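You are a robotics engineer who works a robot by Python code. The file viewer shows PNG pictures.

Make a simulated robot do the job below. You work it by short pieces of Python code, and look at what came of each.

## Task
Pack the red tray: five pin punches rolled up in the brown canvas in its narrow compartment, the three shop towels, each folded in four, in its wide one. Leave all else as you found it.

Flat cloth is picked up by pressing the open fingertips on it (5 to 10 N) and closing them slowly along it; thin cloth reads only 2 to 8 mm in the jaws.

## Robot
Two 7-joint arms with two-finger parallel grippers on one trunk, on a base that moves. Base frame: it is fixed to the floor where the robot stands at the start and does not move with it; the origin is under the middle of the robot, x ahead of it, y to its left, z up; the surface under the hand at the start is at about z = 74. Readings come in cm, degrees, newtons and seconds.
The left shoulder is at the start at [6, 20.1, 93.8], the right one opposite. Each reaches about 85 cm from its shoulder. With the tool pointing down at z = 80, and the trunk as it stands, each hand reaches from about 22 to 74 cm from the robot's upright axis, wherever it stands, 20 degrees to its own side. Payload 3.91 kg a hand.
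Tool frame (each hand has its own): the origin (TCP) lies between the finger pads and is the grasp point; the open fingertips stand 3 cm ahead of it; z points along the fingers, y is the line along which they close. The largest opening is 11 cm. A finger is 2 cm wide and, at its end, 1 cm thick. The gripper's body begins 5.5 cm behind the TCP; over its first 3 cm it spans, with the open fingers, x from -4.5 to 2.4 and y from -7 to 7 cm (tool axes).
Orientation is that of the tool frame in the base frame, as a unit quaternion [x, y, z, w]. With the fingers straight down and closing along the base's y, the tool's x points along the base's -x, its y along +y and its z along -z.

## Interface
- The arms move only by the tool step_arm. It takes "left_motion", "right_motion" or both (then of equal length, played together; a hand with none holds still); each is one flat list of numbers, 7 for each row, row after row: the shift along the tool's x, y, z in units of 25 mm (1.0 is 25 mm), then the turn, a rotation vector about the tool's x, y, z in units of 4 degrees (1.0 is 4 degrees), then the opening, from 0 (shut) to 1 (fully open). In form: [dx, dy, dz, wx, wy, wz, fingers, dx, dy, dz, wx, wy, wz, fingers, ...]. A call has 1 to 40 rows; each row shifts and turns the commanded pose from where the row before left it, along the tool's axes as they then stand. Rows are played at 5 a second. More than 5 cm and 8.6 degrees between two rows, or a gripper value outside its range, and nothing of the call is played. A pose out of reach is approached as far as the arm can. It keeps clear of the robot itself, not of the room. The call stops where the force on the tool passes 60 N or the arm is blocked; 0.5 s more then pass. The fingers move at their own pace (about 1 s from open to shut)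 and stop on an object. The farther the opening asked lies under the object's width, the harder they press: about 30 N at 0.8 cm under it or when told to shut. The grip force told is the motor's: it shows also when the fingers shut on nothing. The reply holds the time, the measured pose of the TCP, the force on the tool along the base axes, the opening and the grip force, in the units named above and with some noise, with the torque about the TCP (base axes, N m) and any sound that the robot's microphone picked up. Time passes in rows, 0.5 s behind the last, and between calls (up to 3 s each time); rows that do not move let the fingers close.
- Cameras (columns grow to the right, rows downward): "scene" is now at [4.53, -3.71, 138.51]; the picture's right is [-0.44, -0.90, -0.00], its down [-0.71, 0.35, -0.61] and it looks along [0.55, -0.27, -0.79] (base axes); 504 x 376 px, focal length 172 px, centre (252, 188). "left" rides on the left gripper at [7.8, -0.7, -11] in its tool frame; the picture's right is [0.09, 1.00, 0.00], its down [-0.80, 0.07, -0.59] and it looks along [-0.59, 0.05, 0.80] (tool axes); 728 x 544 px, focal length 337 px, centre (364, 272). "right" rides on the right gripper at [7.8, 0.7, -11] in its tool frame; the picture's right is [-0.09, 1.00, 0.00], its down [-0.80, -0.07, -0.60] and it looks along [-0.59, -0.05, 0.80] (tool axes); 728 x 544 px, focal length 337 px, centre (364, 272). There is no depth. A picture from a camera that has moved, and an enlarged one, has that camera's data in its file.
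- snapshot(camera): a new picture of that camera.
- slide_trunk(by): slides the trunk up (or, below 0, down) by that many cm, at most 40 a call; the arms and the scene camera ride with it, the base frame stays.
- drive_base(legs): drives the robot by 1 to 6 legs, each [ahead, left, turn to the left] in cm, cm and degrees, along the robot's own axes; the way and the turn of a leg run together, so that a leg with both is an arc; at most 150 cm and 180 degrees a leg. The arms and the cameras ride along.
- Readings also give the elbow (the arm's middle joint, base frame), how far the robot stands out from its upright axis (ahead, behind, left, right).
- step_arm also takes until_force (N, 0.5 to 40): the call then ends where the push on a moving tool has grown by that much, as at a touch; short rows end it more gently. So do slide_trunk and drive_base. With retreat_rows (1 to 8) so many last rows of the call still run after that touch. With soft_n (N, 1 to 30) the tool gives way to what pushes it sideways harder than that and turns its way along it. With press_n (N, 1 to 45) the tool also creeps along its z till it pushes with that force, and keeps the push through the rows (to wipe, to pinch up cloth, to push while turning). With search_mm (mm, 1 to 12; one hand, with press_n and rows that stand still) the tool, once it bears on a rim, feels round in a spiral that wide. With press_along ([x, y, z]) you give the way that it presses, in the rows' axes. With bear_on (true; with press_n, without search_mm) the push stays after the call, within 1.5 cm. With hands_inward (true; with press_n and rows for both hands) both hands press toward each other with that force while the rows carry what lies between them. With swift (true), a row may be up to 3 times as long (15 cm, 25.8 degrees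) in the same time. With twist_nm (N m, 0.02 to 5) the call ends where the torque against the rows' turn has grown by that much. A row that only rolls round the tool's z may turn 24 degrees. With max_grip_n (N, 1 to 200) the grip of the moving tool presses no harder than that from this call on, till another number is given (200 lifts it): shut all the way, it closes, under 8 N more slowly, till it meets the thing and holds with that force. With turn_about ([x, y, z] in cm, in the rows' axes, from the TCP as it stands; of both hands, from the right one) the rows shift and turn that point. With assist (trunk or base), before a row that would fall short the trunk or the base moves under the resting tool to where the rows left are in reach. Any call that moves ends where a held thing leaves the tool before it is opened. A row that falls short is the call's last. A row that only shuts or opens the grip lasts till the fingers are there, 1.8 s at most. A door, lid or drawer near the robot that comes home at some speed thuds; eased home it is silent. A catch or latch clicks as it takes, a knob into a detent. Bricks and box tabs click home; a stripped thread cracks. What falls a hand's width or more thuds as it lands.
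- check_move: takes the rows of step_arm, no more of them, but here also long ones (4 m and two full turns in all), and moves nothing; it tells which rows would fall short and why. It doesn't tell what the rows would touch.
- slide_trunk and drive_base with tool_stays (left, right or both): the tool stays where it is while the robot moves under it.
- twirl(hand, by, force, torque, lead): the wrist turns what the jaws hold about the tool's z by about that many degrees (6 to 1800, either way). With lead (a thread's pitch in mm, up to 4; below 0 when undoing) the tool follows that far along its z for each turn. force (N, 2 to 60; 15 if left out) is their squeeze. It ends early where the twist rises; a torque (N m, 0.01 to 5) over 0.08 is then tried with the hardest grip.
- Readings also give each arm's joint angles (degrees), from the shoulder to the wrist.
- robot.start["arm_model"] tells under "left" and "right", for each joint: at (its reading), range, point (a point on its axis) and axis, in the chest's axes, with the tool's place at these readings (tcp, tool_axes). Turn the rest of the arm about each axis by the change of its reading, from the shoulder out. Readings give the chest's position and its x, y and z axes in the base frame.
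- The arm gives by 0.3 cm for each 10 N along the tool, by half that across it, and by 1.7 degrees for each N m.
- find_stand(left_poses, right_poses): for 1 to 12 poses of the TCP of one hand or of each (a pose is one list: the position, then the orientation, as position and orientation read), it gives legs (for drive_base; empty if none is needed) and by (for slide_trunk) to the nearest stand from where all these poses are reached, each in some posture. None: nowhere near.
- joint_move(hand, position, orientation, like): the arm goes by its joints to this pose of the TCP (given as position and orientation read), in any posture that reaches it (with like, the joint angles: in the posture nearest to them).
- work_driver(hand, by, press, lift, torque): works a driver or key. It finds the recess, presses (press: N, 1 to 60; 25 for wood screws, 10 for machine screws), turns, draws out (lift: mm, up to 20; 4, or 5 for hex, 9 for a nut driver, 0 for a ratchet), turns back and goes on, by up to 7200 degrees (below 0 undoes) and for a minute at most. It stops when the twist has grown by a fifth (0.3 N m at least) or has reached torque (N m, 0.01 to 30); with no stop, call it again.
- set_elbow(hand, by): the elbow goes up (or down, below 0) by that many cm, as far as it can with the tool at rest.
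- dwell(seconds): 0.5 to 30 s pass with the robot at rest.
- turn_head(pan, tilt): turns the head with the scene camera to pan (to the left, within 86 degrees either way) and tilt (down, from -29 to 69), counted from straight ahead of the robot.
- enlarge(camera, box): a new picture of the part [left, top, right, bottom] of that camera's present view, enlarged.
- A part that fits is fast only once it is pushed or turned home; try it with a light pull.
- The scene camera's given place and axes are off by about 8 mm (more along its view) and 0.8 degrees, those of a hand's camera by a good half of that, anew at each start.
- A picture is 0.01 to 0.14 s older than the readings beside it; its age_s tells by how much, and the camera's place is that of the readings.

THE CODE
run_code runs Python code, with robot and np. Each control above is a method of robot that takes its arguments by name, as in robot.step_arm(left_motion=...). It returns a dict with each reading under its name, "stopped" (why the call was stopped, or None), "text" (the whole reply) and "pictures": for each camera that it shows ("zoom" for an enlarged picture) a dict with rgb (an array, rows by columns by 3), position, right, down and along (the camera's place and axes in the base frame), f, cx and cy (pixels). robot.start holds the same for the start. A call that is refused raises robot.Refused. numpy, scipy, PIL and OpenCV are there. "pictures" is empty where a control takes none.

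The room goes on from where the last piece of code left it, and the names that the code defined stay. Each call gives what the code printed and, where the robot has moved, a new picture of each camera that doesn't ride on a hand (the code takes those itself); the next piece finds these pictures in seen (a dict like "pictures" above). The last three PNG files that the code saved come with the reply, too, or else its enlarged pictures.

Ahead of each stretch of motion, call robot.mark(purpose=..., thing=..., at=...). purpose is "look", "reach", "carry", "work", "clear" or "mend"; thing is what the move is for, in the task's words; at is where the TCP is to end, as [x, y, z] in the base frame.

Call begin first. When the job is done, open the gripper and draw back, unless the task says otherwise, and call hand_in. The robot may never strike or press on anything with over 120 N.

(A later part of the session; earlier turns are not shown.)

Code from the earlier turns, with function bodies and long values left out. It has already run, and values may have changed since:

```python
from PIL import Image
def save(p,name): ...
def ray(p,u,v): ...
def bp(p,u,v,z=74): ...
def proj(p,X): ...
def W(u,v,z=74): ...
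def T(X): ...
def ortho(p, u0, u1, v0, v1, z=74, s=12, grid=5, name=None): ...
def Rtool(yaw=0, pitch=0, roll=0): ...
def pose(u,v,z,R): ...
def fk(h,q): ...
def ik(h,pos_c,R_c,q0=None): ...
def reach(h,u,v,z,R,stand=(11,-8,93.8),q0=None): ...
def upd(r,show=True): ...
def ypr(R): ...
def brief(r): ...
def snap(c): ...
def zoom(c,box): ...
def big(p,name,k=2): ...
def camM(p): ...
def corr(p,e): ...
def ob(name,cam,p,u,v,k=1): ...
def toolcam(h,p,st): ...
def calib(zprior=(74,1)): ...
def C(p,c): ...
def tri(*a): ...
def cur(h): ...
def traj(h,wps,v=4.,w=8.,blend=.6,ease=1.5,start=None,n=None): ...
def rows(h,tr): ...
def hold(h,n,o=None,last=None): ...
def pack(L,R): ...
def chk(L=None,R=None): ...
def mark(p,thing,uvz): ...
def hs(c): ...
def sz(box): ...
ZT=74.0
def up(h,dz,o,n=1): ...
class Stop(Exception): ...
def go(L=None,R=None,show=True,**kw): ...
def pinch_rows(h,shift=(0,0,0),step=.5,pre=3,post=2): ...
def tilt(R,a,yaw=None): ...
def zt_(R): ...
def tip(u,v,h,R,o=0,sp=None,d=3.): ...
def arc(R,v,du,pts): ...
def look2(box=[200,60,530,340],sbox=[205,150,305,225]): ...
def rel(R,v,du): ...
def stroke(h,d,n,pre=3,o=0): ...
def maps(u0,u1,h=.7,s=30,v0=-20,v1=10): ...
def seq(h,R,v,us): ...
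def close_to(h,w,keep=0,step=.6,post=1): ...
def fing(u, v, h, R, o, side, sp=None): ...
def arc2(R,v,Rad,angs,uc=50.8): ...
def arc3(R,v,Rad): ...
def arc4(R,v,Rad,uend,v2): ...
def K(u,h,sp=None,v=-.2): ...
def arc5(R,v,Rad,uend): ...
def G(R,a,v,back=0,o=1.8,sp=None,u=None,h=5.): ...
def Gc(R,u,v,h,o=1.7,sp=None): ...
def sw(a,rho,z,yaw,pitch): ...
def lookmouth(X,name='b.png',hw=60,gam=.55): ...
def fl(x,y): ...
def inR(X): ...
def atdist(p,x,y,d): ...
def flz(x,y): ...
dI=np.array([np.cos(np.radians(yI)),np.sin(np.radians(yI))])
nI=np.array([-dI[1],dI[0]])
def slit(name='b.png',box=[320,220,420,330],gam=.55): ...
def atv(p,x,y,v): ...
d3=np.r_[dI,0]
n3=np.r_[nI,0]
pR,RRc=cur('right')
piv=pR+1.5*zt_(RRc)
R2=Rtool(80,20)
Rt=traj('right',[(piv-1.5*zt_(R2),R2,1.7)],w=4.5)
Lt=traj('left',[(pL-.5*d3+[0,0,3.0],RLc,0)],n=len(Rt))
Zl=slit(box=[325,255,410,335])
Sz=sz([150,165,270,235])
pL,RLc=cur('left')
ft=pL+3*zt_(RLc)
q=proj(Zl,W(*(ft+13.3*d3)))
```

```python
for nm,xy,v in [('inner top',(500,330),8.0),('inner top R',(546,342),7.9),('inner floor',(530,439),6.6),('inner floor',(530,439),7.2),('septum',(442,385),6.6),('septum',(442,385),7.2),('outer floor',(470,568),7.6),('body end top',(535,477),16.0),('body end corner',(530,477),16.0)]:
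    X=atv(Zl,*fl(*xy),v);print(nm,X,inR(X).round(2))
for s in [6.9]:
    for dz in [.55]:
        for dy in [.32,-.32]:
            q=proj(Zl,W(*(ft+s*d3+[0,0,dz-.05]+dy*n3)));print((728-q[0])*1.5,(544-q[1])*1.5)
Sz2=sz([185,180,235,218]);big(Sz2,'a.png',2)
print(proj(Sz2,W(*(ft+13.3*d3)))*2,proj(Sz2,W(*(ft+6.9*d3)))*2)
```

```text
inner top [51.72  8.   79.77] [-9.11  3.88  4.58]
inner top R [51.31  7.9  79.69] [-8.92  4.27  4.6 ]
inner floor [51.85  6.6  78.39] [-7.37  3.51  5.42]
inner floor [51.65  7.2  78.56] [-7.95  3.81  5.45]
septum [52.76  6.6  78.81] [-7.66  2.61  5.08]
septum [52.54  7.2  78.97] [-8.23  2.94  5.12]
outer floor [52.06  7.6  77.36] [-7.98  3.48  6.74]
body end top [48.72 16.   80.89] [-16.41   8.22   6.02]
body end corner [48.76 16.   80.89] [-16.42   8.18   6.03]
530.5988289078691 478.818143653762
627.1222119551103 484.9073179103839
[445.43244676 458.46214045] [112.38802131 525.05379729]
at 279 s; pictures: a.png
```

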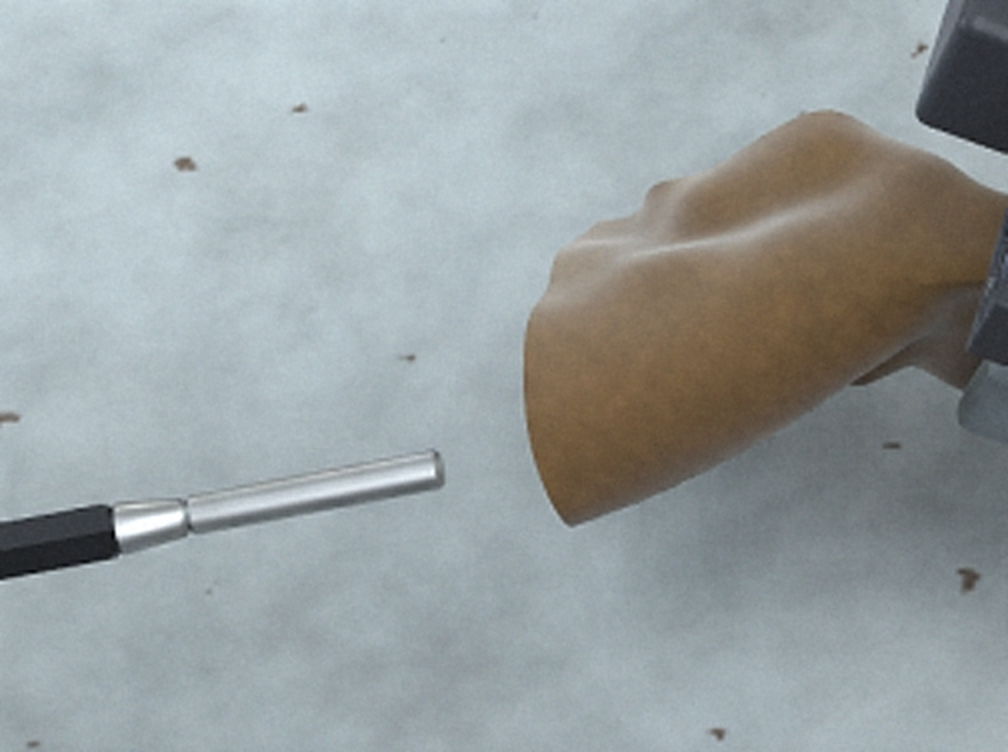

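```python
def pin(u,v,z,yaw,L=13.3,pitch=35,p0=35,o=0,sp=None):
    R=Rtool(yaw,pitch);a=np.radians(p0);ax=T(R.apply([-np.cos(a),0,np.sin(a)]))
    p=np.array([u,v,z+.05])-L*ax-3*zt_(R);return (p,R,o) if sp is None else (p,R,o,sp)
Lt=traj('left',[pin(50.95,9.4,79.05,-76),pin(51.35,7.7,79.05,-76),pin(51.65,6.5,79.2,-76),pin(51.9,5.5,79.5,-76)],v=.7,blend=.4)
mark('mend','pin punch into the canvas roll',Lt[-1][0])
go(Lt,None)
Zl=slit(box=[325,255,410,335])
Sz2=sz([185,180,235,218]);big(Sz2,'a.png',2)
```

```text
t=281.5 stop=None
 left: uvz=[48.26 20.11 81.98] z=[ 0.15 -0.56 -0.82] y=[0.97 0.25 0.  ] F=[ 0.3  0.5 -0.2] w=1.12 g=30.5 q=[38, 17, 10, 116, 18, 48, -118]
 right: uvz=[53.77 -2.67 80.98] z=[ 0.06  0.33 -0.94] y=[-0.98  0.17  0.  ] F=[-0.1  0.4 -1.7] w=2.4 g=22.0 q=[-26, 42, 4, 103, -8, 33, -45] 
  ["left joints allow a turn about the tool's z of: [130.0, -330.0]"] chest z 93.7
at 281 s; pictures: scene, b.png, a.png
```

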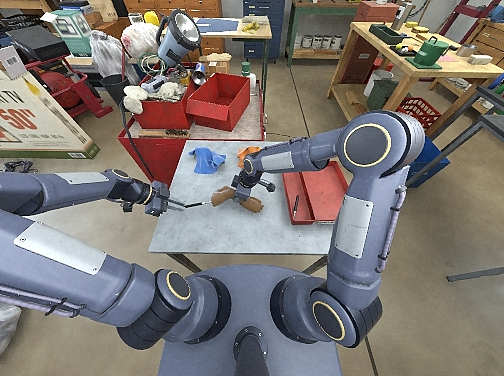

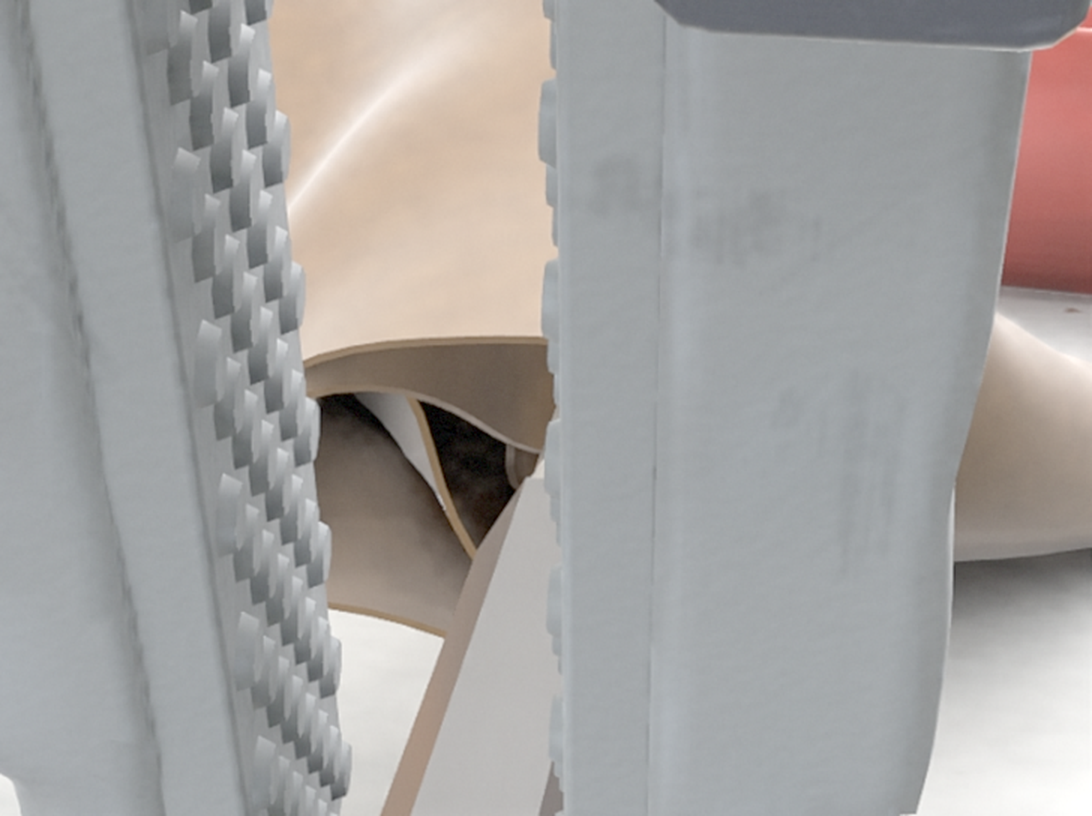

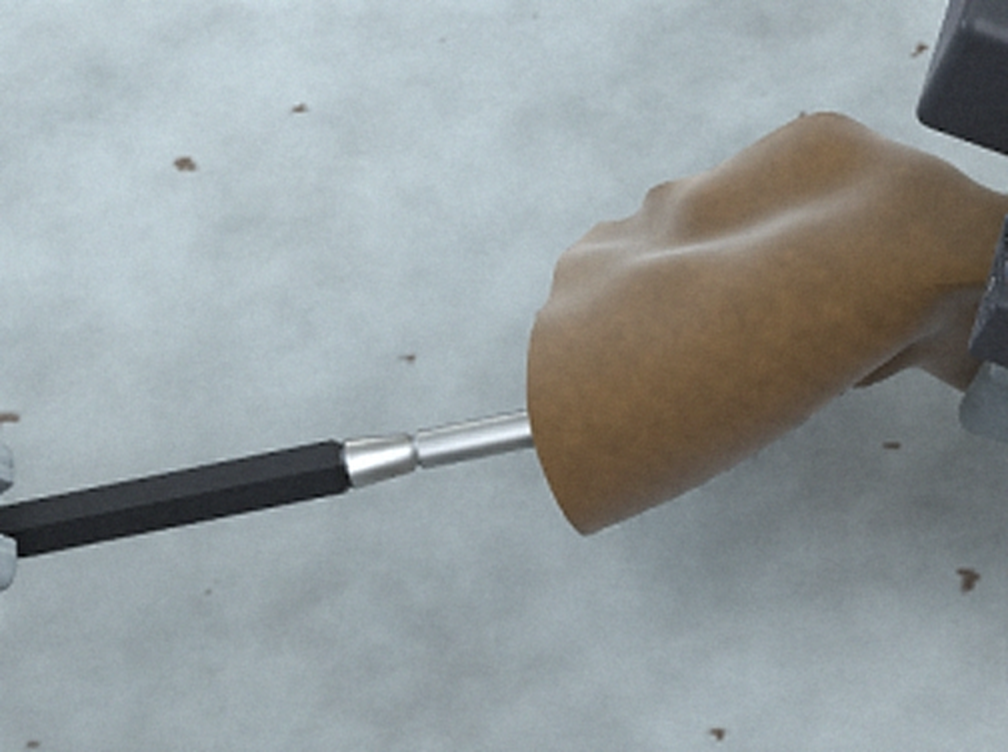

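```python
Lt=traj('left',[pin(51.3,7.9,79.5,-76),pin(51.0,9.2,79.2,-76),pin(51.05,9.2,78.5,-76)],v=1.0,blend=.4)
mark('mend','pin punch into the canvas roll',Lt[-1][0])
go(Lt,None)
Zl=slit(box=[325,255,410,335])
Sz2=sz([185,180,235,218]);big(Sz2,'a.png',2)
```

```text
t=283.3 stop=None
 left: uvz=[47.42 23.75 81.04] z=[ 0.14 -0.55 -0.82] y=[0.97 0.24 0.  ] F=[ 0.6  0.3 -0.6] w=1.12 g=29.9 q=[42, 18, 8, 113, 17, 52, -124]
 right: uvz=[53.77 -2.67 80.98] z=[ 0.06  0.33 -0.94] y=[-0.98  0.17  0.  ] F=[-0.2  0.5 -1.7] w=2.4 g=21.9 q=[-26, 42, 4, 103, -8, 33, -45] 
  ["left joints allow a turn about the tool's z of: [120.0, -340.0]"] chest z 93.7
at 283 s; pictures: scene, b.png, a.png
```

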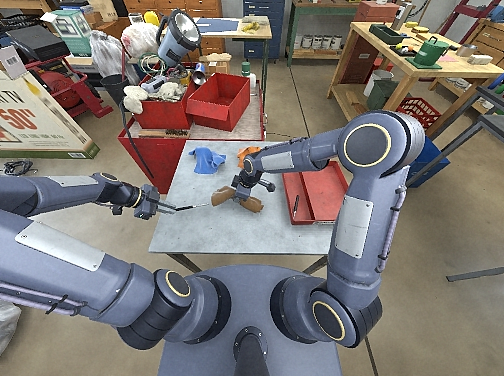

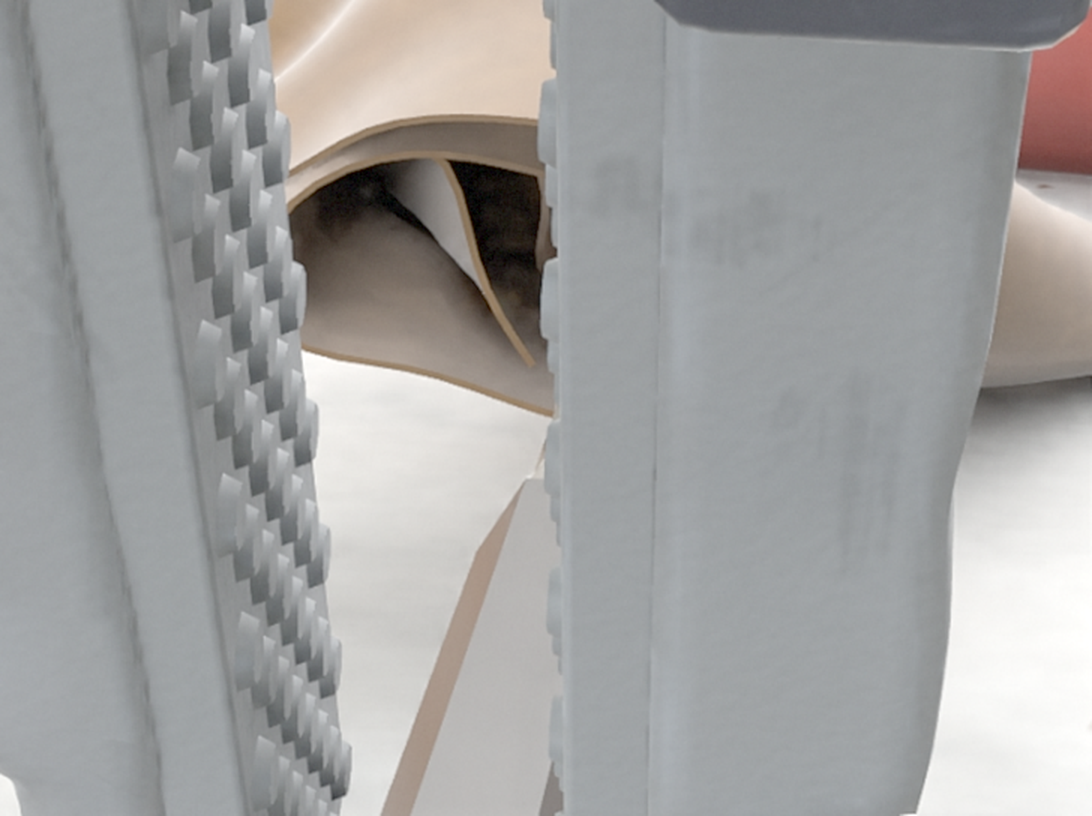

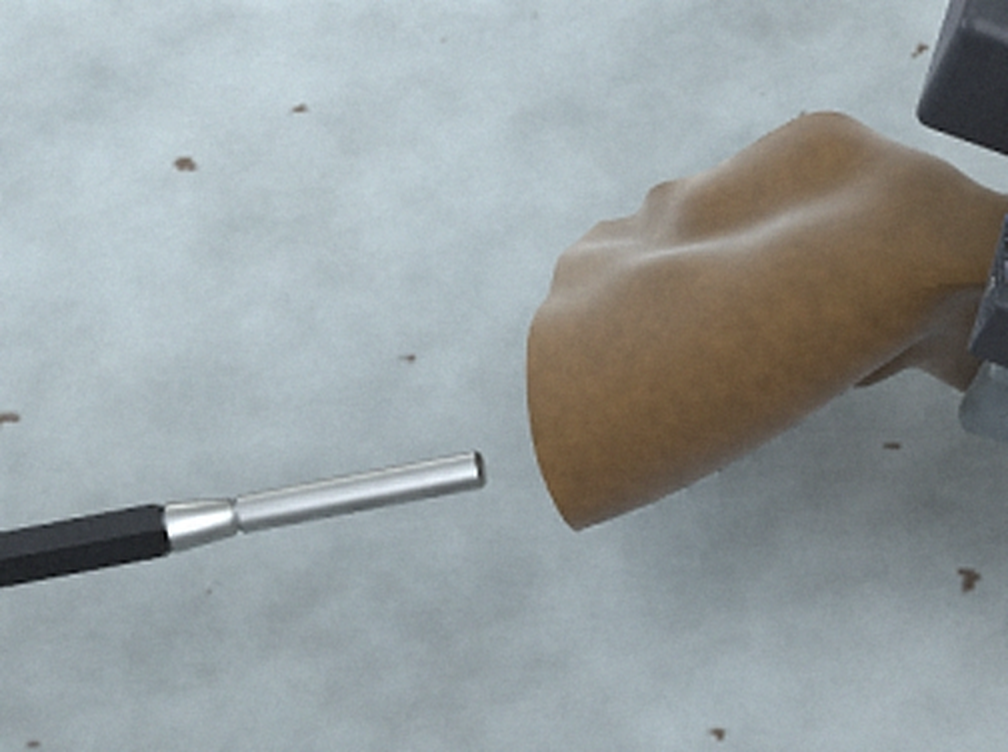

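```python
pL,RLc=cur('left')
ZA=dict(Zl);ZA['position']=np.array(Zl['position'])+W(*(np.array([46.43,24.1,82.78])-pL))
print('hem tip',tri((ZA,*fl(437,512)),(Zl,*fl(531,365))))
print('inner top crest',tri((ZA,*fl(345,315)),(Zl,*fl(435,155))))
print('outer top crest',tri((ZA,*fl(375,281)),(Zl,*fl(468,118))))
for nm,xy,v in [('inner top',(535,172),7.6),('inner top',(535,172),7.0),('septum',(542,235),5.5),('outer floor',(550,412),7.2)]:
    print(nm,atv(Zl,*fl(*xy),v))
# rim as the scene camera sees it, for several heights
for xy in [(527,370),(530,430),(543,475),(560,510),(577,530)]:
    print(xy,[T(bp(Sz2,xy[0]/2,xy[1]/2,z)).round(2)[:2] for z in (78.5,79.3,80.)])
ft=pL+3*zt_(RLc);print(ft+13.3*d3,T(bp(Sz2,482/2,468/2,78.5)))
```

```text
hem tip (array([53.13,  5.65, 77.25]), np.float64(0.03))
inner top crest (array([53.98,  6.11, 79.27]), np.float64(0.01))
outer top crest (array([53.6 ,  6.32, 79.69]), np.float64(0.02))
inner top [52.48  7.6  79.51]
inner top [52.68  7.   79.39]
septum [53.09  5.5  78.48]
outer floor [52.39  7.2  77.23]
(527, 370) [array([53.24,  8.7 ]), array([52.74,  8.49]), array([52.31,  8.3 ])]
(530, 430) [array([51.8 ,  8.44]), array([51.33,  8.23]), array([50.92,  8.05])]
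(543, 475) [array([50.75,  8.03]), array([50.29,  7.83]), array([49.89,  7.65])]
(560, 510) [array([49.95,  7.58]), array([49.5 ,  7.38]), array([49.11,  7.21])]
(577, 530) [array([49.49,  7.18]), array([49.05,  6.99]), array([48.67,  6.82])]
[51.05432747  9.18449829 78.57720206] [50.90217389  9.28618112 78.5       ]
at 283 s; pictures: none, as the robot has not moved
```

```python
Lt=traj('left',[pin(51.55,7.6,78.5,-76),pin(51.7,7.0,78.65,-76),pin(51.8,6.7,79.05,-76),pin(52.1,5.5,79.3,-76),pin(52.35,4.5,79.6,-76)],v=.6,blend=.3)
mark('mend','pin punch into the canvas roll',Lt[-1][0])
go(Lt,None)
Zl=slit(box=[325,255,410,335])
Sz2=sz([185,180,235,218]);big(Sz2,'a.png',2)
```

```text
t=285.9 stop=None
 left: uvz=[48.68 19.09 82.16] z=[ 0.13 -0.56 -0.82] y=[ 0.97  0.24 -0.01] F=[ 0.9  0.4 -0.2] w=1.12 g=30.4 q=[37, 17, 11, 116, 18, 48, -116]
 right: uvz=[53.77 -2.67 80.98] z=[ 0.06  0.33 -0.94] y=[-0.98  0.17  0.  ] F=[-0.1  0.6 -1.7] w=2.4 g=21.3 q=[-26, 42, 4, 103, -8, 33, -45] 
  ["left joints allow a turn about the tool's z of: [60.0, -330.0]"] chest z 93.7
at 286 s; pictures: scene, b.png, a.png
```

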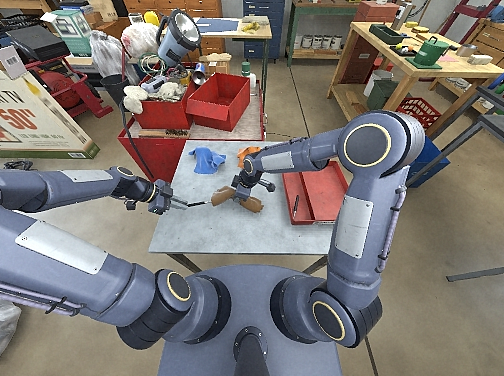

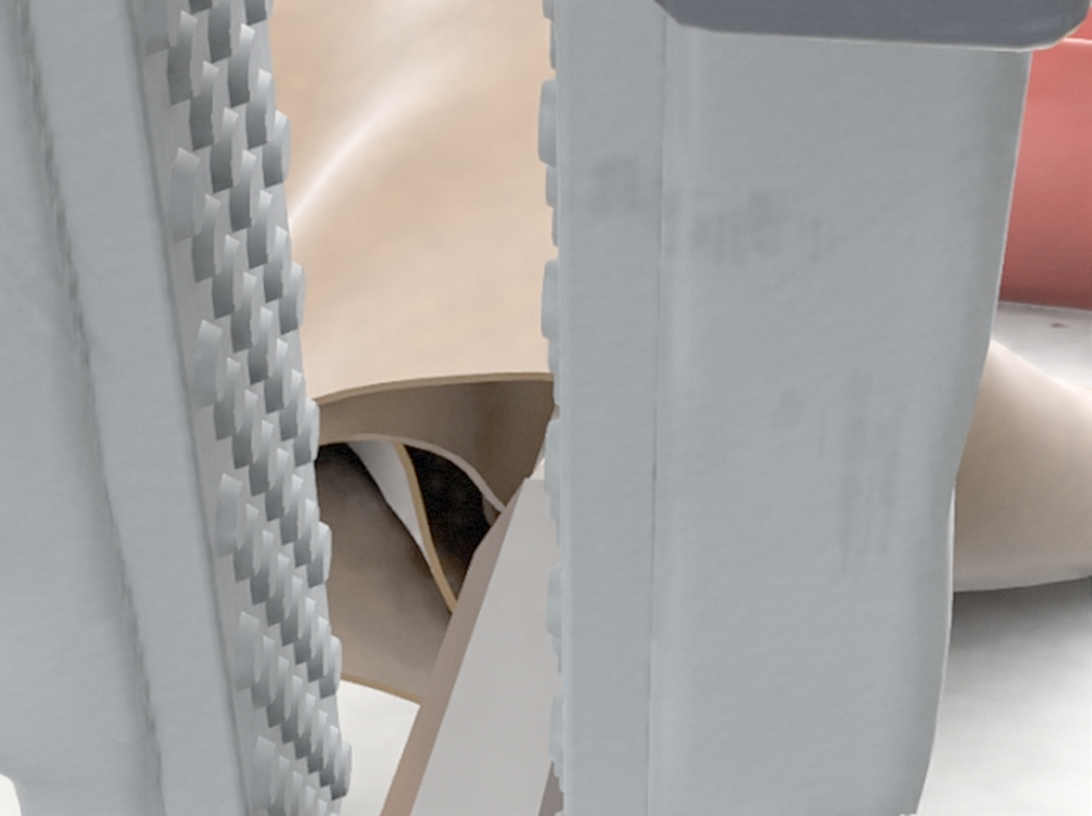

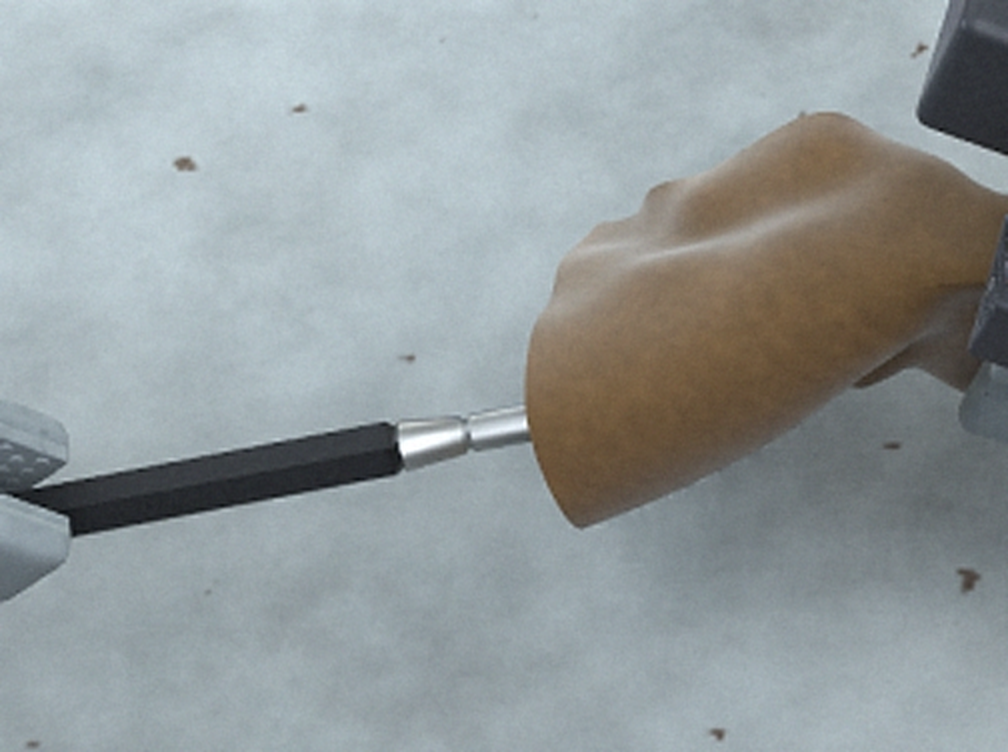

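```python
Lt=traj('left',[pin(51.55,7.7,79.3,-76),pin(51.65,7.8,78.6,-76)],v=1.0,blend=.3)
mark('mend','pin punch into the canvas roll',Lt[-1][0])
go(Lt,None)
ZB=Zl
Zl=slit(box=[325,255,410,335])
```

```text
t=287.4 stop=None
 left: uvz=[48.04 22.37 81.04] z=[ 0.14 -0.56 -0.82] y=[0.97 0.25 0.  ] F=[ 0.7  0.2 -0.2] w=1.12 g=29.7 q=[41, 18, 9, 114, 18, 50, -122]
 right: uvz=[53.77 -2.67 80.98] z=[ 0.06  0.33 -0.94] y=[-0.98  0.17  0.  ] F=[-0.1  0.5 -1.7] w=2.4 g=22.4 q=[-26, 42, 4, 103, -8, 33, -45] 
  ["left joints allow a turn about the tool's z of: [120.0, -330.0]"] chest z 93.7
at 287 s; pictures: scene, b.png
```

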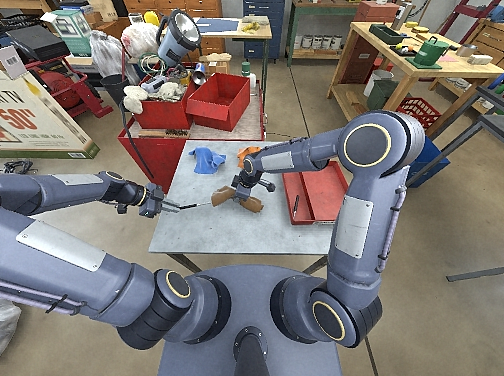

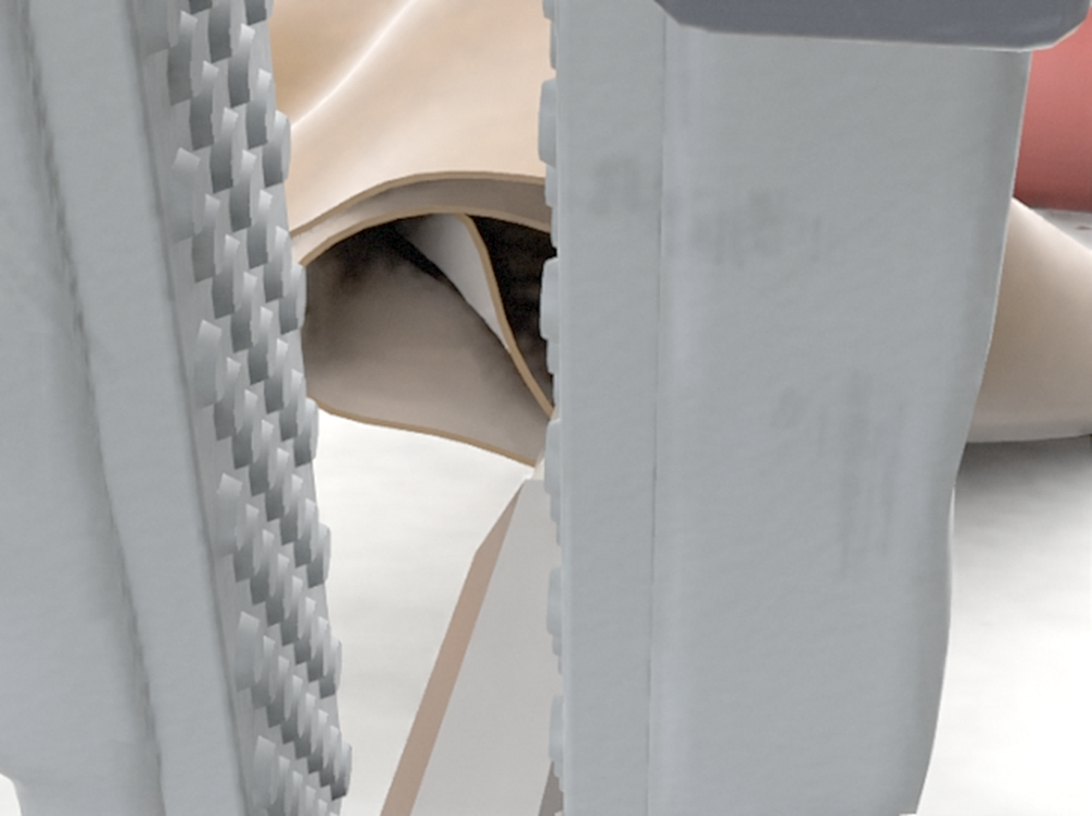

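```python
for nm,xy in [('now inner top',(550,232)),('now crest',(440,211)),('now hem tip',(558,417))]:
    print(nm,[atv(Zl,*fl(*xy),v) for v in (6.8,6.2,5.6)])
for nm,xy in [('A crest',(340,315)),('A top',(440,322)),('A top',(500,331)),('A top',(546,342)),('A floor',(500,437)),('A floor',(546,440)),('A sept',(441,400))]:
    print(nm,[atv(ZA,*fl(*xy),v) for v in (6.8,6.2,5.6,5.0,4.4)])
print(tri((Zl,*fl(440,211)),(ZB,*fl(368,436))),tri((Zl,*fl(462,174)),(ZB,*fl(480,375))))
pL,RLc=cur('left');ft=pL+3*zt_(RLc);print(ft+13.3*d3)
```

```text
now inner top [array([52.88,  6.8 , 79.21]), array([53.08,  6.2 , 79.08]), array([53.28,  5.6 , 78.95])]
now crest [array([53.91,  6.8 , 79.29]), array([54.13,  6.2 , 79.16]), array([54.35,  5.6 , 79.03])]
now hem tip [array([52.73,  6.8 , 77.56]), array([52.93,  6.2 , 77.39]), array([53.13,  5.6 , 77.23])]
A crest [array([53.78,  6.8 , 79.45]), array([54.01,  6.2 , 79.3 ]), array([54.25,  5.6 , 79.14]), array([54.49,  5.  , 78.99]), array([54.73,  4.4 , 78.83])]
A top [array([52.77,  6.8 , 79.5 ]), array([52.98,  6.2 , 79.34]), array([53.2 ,  5.6 , 79.19]), array([53.41,  5.  , 79.03]), array([53.63,  4.4 , 78.88])]
A top [array([52.17,  6.8 , 79.48]), array([52.37,  6.2 , 79.32]), array([52.57,  5.6 , 79.17]), array([52.78,  5.  , 79.01]), array([52.98,  4.4 , 78.86])]
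A top [array([51.71,  6.8 , 79.42]), array([51.9 ,  6.2 , 79.27]), array([52.1 ,  5.6 , 79.11]), array([52.29,  5.  , 78.96]), array([52.49,  4.4 , 78.8 ])]
A floor [array([52.13,  6.8 , 78.45]), array([52.33,  6.2 , 78.28]), array([52.54,  5.6 , 78.1 ]), array([52.74,  5.  , 77.93]), array([52.94,  4.4 , 77.75])]
A floor [array([51.67,  6.8 , 78.48]), array([51.87,  6.2 , 78.3 ]), array([52.06,  5.6 , 78.13]), array([52.25,  5.  , 77.95]), array([52.45,  4.4 , 77.78])]
A sept [array([52.73,  6.8 , 78.74]), array([52.95,  6.2 , 78.57]), array([53.17,  5.6 , 78.4 ]), array([53.38,  5.  , 78.23]), array([53.6 ,  4.4 , 78.06])]
(array([53.51,  7.62, 79.46]), np.float64(0.09)) (array([52.62,  8.59, 80.15]), np.float64(0.43))
[51.68740527  7.79215215 78.59009722]
at 287 s; pictures: none, as the robot has not moved
```

```python
Lt=traj('left',[pin(51.85,7.0,78.42,-76),pin(52.2,5.7,78.42,-76),pin(52.4,4.9,78.6,-76),pin(52.55,4.0,79.1,-76),pin(52.7,3.3,79.6,-76)],v=.6,blend=.3)
mark('mend','pin punch into the canvas roll',Lt[-1][0])
go(Lt,None)
Zl=slit(box=[325,255,410,335])
Sz2=sz([185,180,235,218]);big(Sz2,'a.png',2)
```

```text
t=289.7 stop=None
 left: uvz=[49.01 17.84 82.15] z=[ 0.14 -0.55 -0.82] y=[0.97 0.24 0.  ] F=[ 0.6  0.5 -0.2] w=1.12 g=30.1 q=[35, 17, 11, 117, 17, 46, -114]
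 right: uvz=[53.78 -2.68 80.98] z=[ 0.06  0.33 -0.94] y=[-0.98  0.17  0.  ] F=[-0.3  0.6 -1.8] w=2.4 g=22.4 q=[-26, 42, 4, 103, -8, 33, -45] 
  ["left joints allow a turn about the tool's z of: [130.0, -330.0]"] chest z 93.7
at 290 s; pictures: scene, b.png, a.png
```

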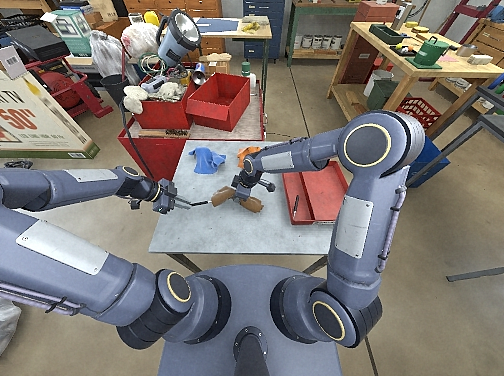

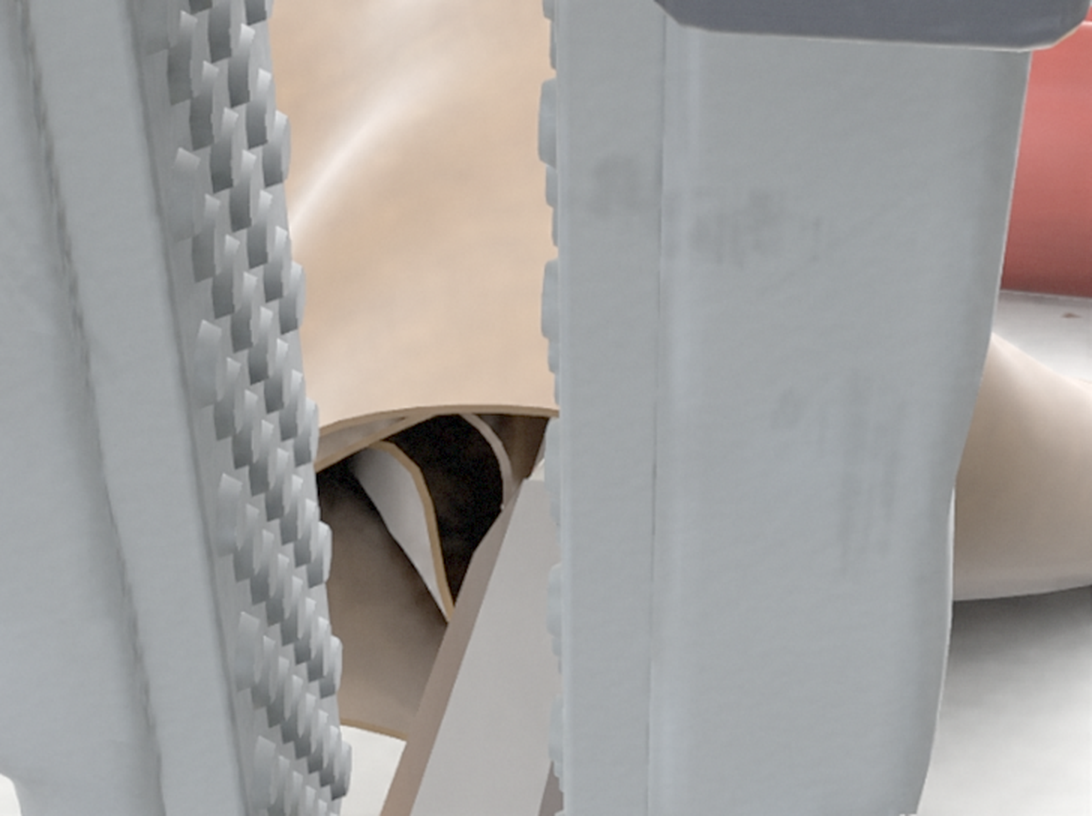

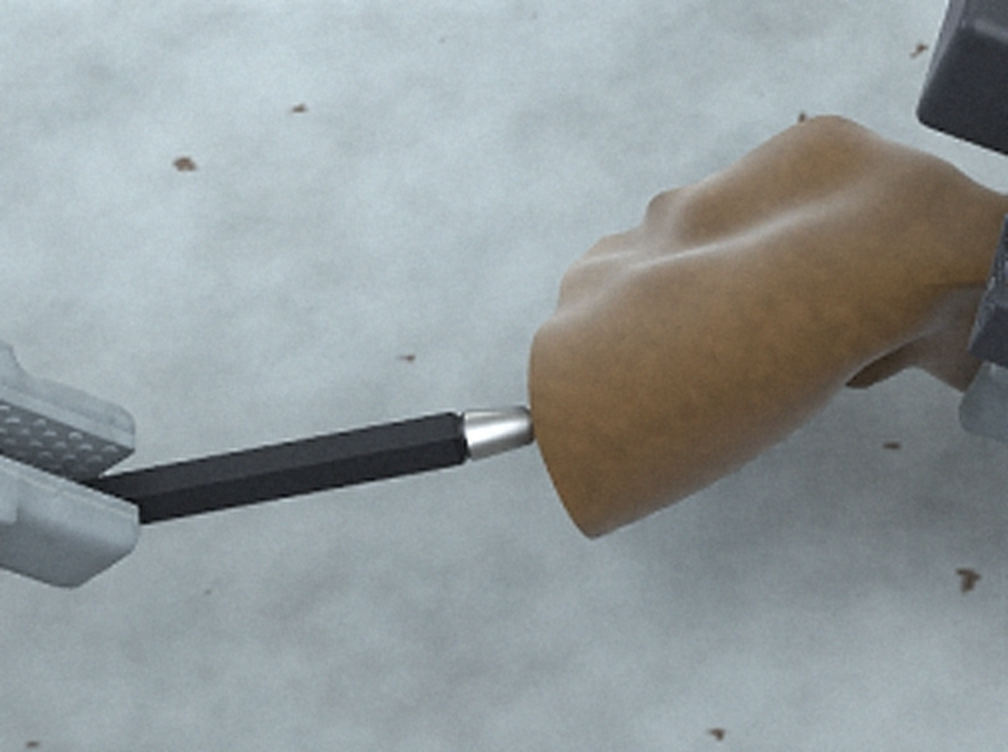

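```python
pR,RRc=cur('right')
Lt=traj('left',[pin(52.85,2.8,80.4,-79),pin(53.15,1.0,80.5,-86)],v=.8,w=3,blend=.4)
mark('mend','pin punch into the canvas roll',Lt[-1][0])
n1=len(Lt)
R3=Rtool(80,0)
Rt2=traj('right',[(np.array([53.9,-2.2,77.6]),R3,1.7)],n=9)
Lt2=traj('left',[pin(53.1,1.0,76.1,-94)],n=9,start=Lt[-1])
go(Lt+Lt2,hold('right',n1)+Rt2)
Zl=slit(box=[310,235,425,335])
Sz2=sz([185,170,275,230]);big(Sz2,'a.png',2)
Rx=hs('right');big(Rx,'z.png',1.)
```

```text
t=293.3 stop=None
 left: uvz=[54.11 15.95 78.59] z=[-0.04 -0.58 -0.82] y=[ 1.   -0.06 -0.  ] F=[0.2 1.1 0.4] w=1.12 g=30.6 q=[28, 33, 11, 102, 10, 53, -118]
 right: uvz=[53.9  -2.15 77.72] z=[ 0.    0.01 -1.  ] y=[-0.99  0.17  0.  ] F=[1.  0.1 1.2] w=2.4 g=22.7 q=[-39, 52, -6, 92, -15, 48, -34] 
  ["left joints allow a turn about the tool's z of: [110.0, -330.0]", "right joints allow a turn about the tool's z of: [260.0, -170.0]"] chest z 93.81
at 294 s; pictures: scene, b.png, a.png, z.png
```

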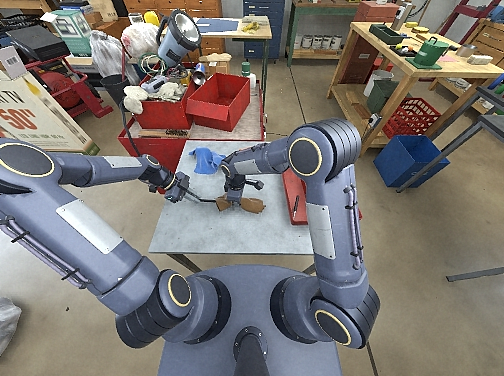

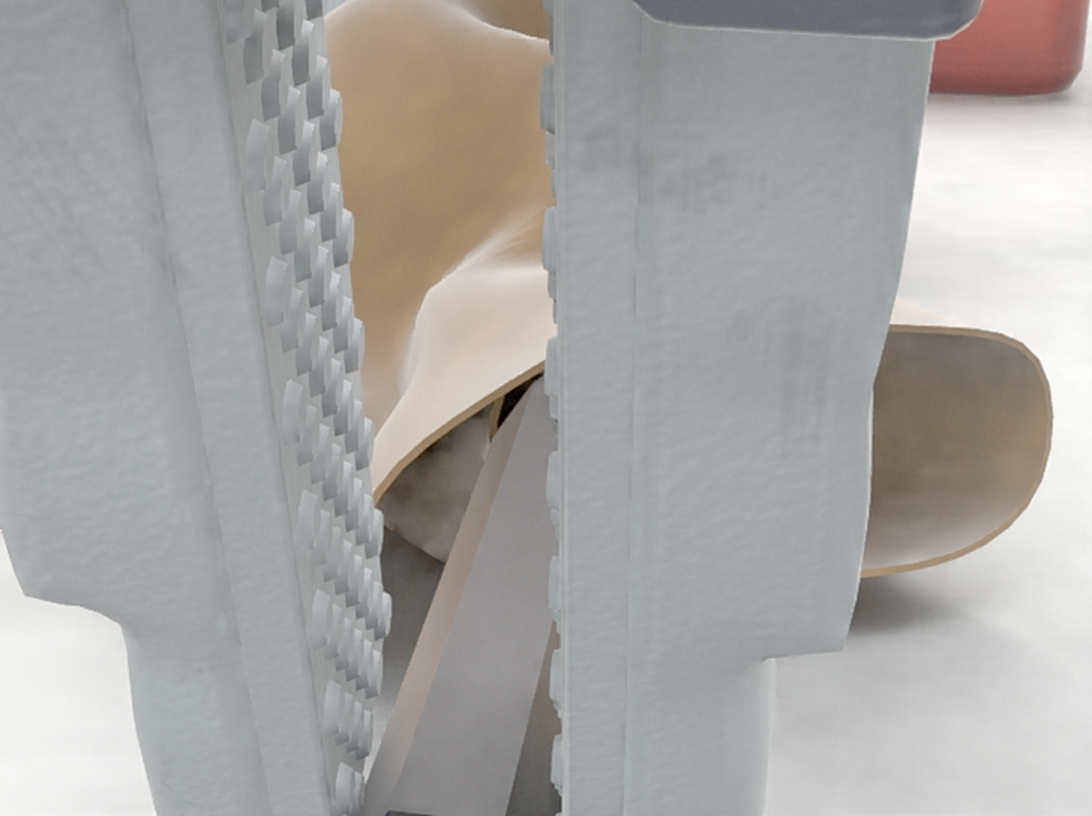

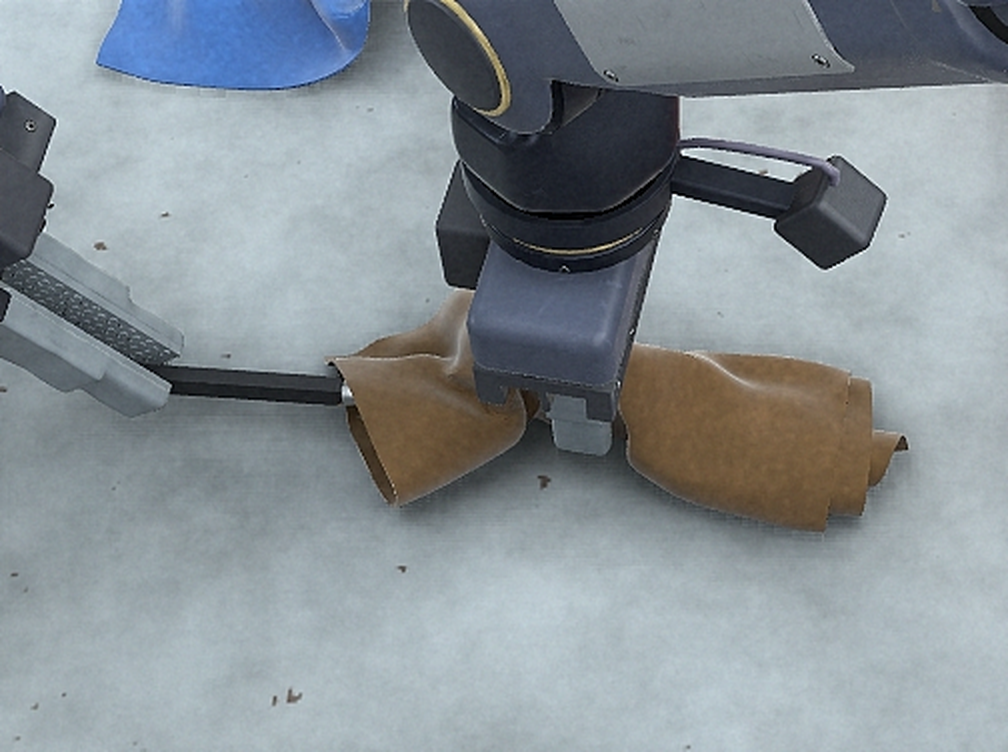

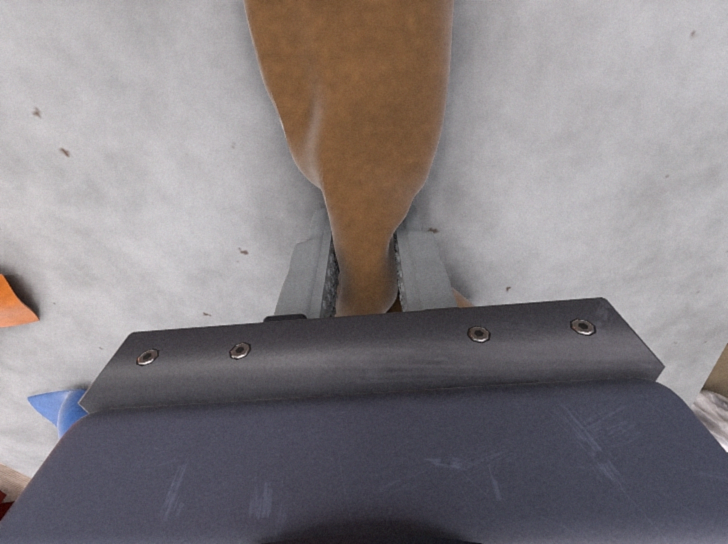

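```python
pR,RRc=cur('right')
Rt=traj('right',[(pR,RRc,3.2),(pR+[0,0,-.2],RRc,5.6)],n=7,ease=0)
Lt=hold('left',3)+traj('left',[pin(53.3,3.0,76.1,-94)],n=4)
mark('mend','canvas roll',Rt[-1][0])
go(Lt,Rt)
Zl=slit(box=[310,235,425,335])
Sz2=sz([185,170,275,230]);big(Sz2,'a.png',2)
Rx=hs('right');big(Rx,'z.png',1.)
```

```text
t=296.4 stop=None
 left: uvz=[54.46 18.04 78.58] z=[-0.04 -0.57 -0.82] y=[ 1.   -0.07  0.  ] F=[ 0.2  0.1 -0.5] w=1.12 g=29.8 q=[30, 33, 10, 99, 9, 56, -120]
 right: uvz=[53.92 -2.16 77.38] z=[-0.01  0.01 -1.  ] y=[-0.99  0.17  0.01] F=[ 0.1 -0.1 -0.7] w=5.56 g=0.1 q=[-38, 52, -6, 92, -15, 48, -34] 
  ["left joints allow a turn about the tool's z of: [110.0, -330.0]", "right joints allow a turn about the tool's z of: [260.0, -170.0]"] chest z 93.8
at 296 s; pictures: scene, b.png, a.png, z.png
```

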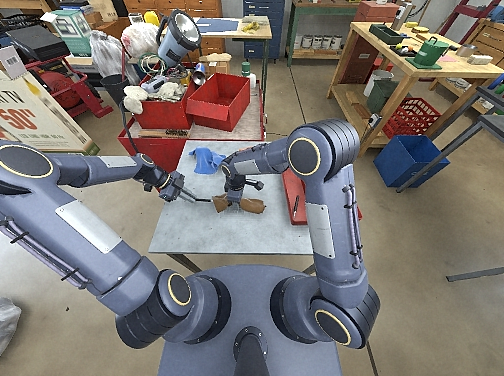

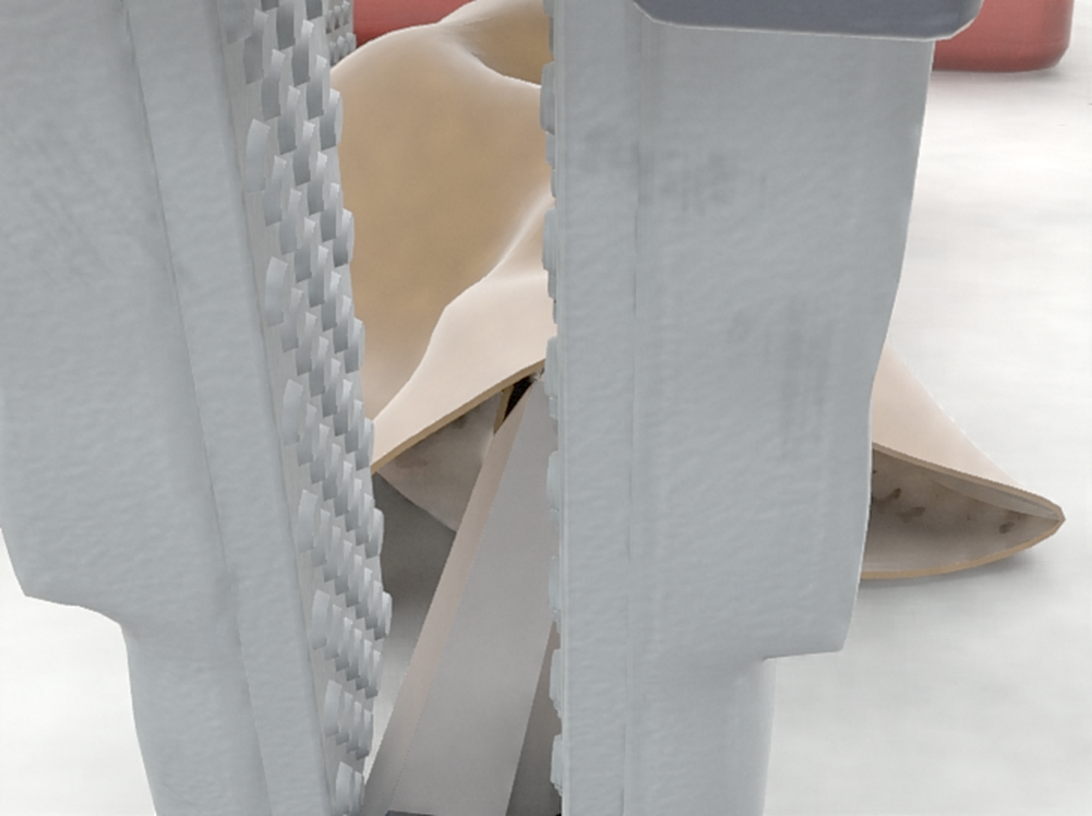

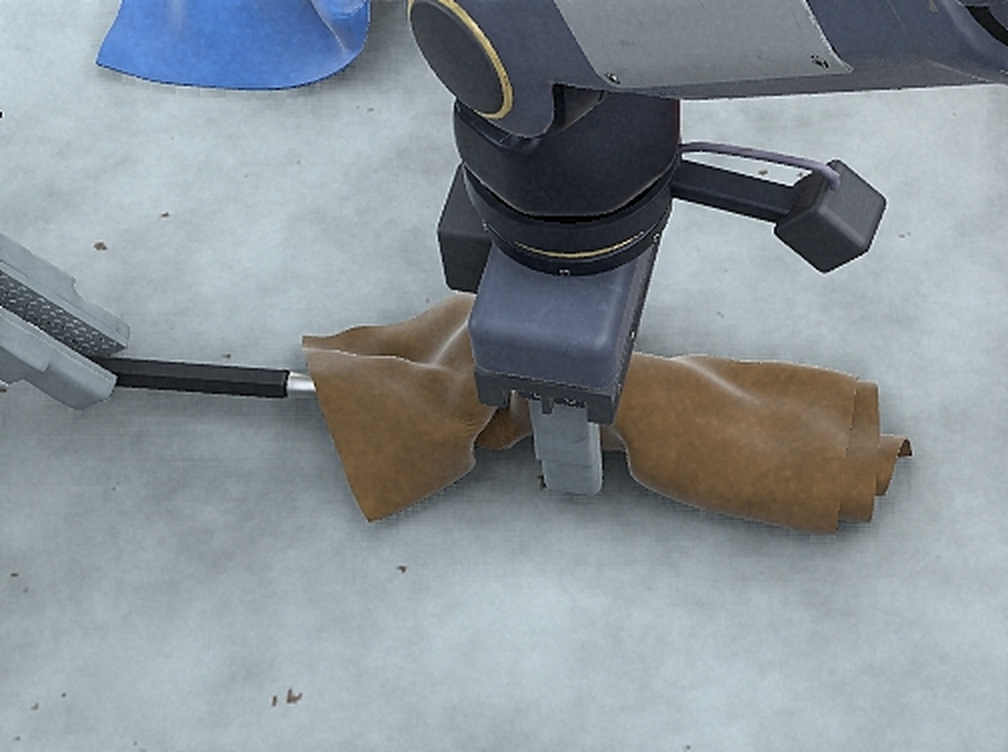

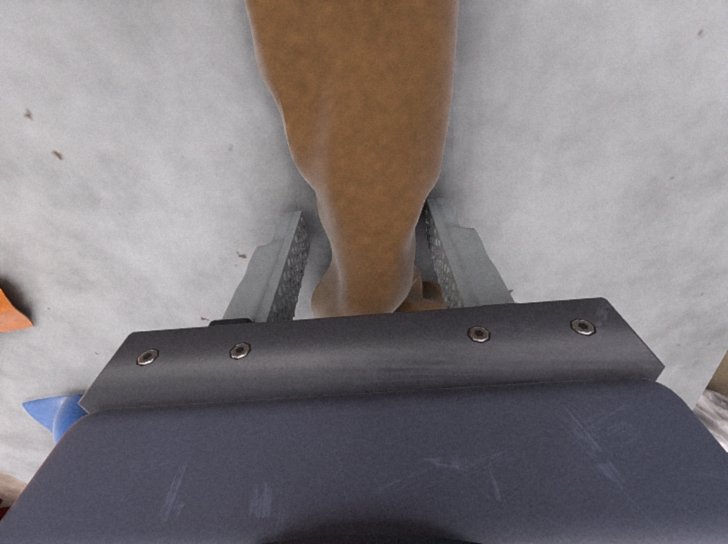

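```python
print(tri((Zl,*fl(432,25)),(Sz2,455/2,294/2)))
print(tri((Zl,*fl(445,305)),(Sz2,400/2,360/2)))
print(tri((Zl,*fl(1063,518)),(Sz2,369/2,521/2)))
Sz3=sz([205,185,250,220]);big(Sz3,'a.png',2)
ortho(sz([185,170,275,230]),46,62,-16,16,z=ZT+2,s=34,grid=2,name='z.png')
Zr=C(zoom('right',[270,150,480,330]),'right');Image.fromarray(Zr['rgb']).save('b.png')
```

```text
(array([55.72,  3.03, 78.8 ]), np.float64(0.34))
(array([55.  ,  5.31, 76.18]), np.float64(0.14))
(array([48.97,  6.02, 74.53]), np.float64(0.09))
at 296 s; pictures: a.png, z.png, b.png
```

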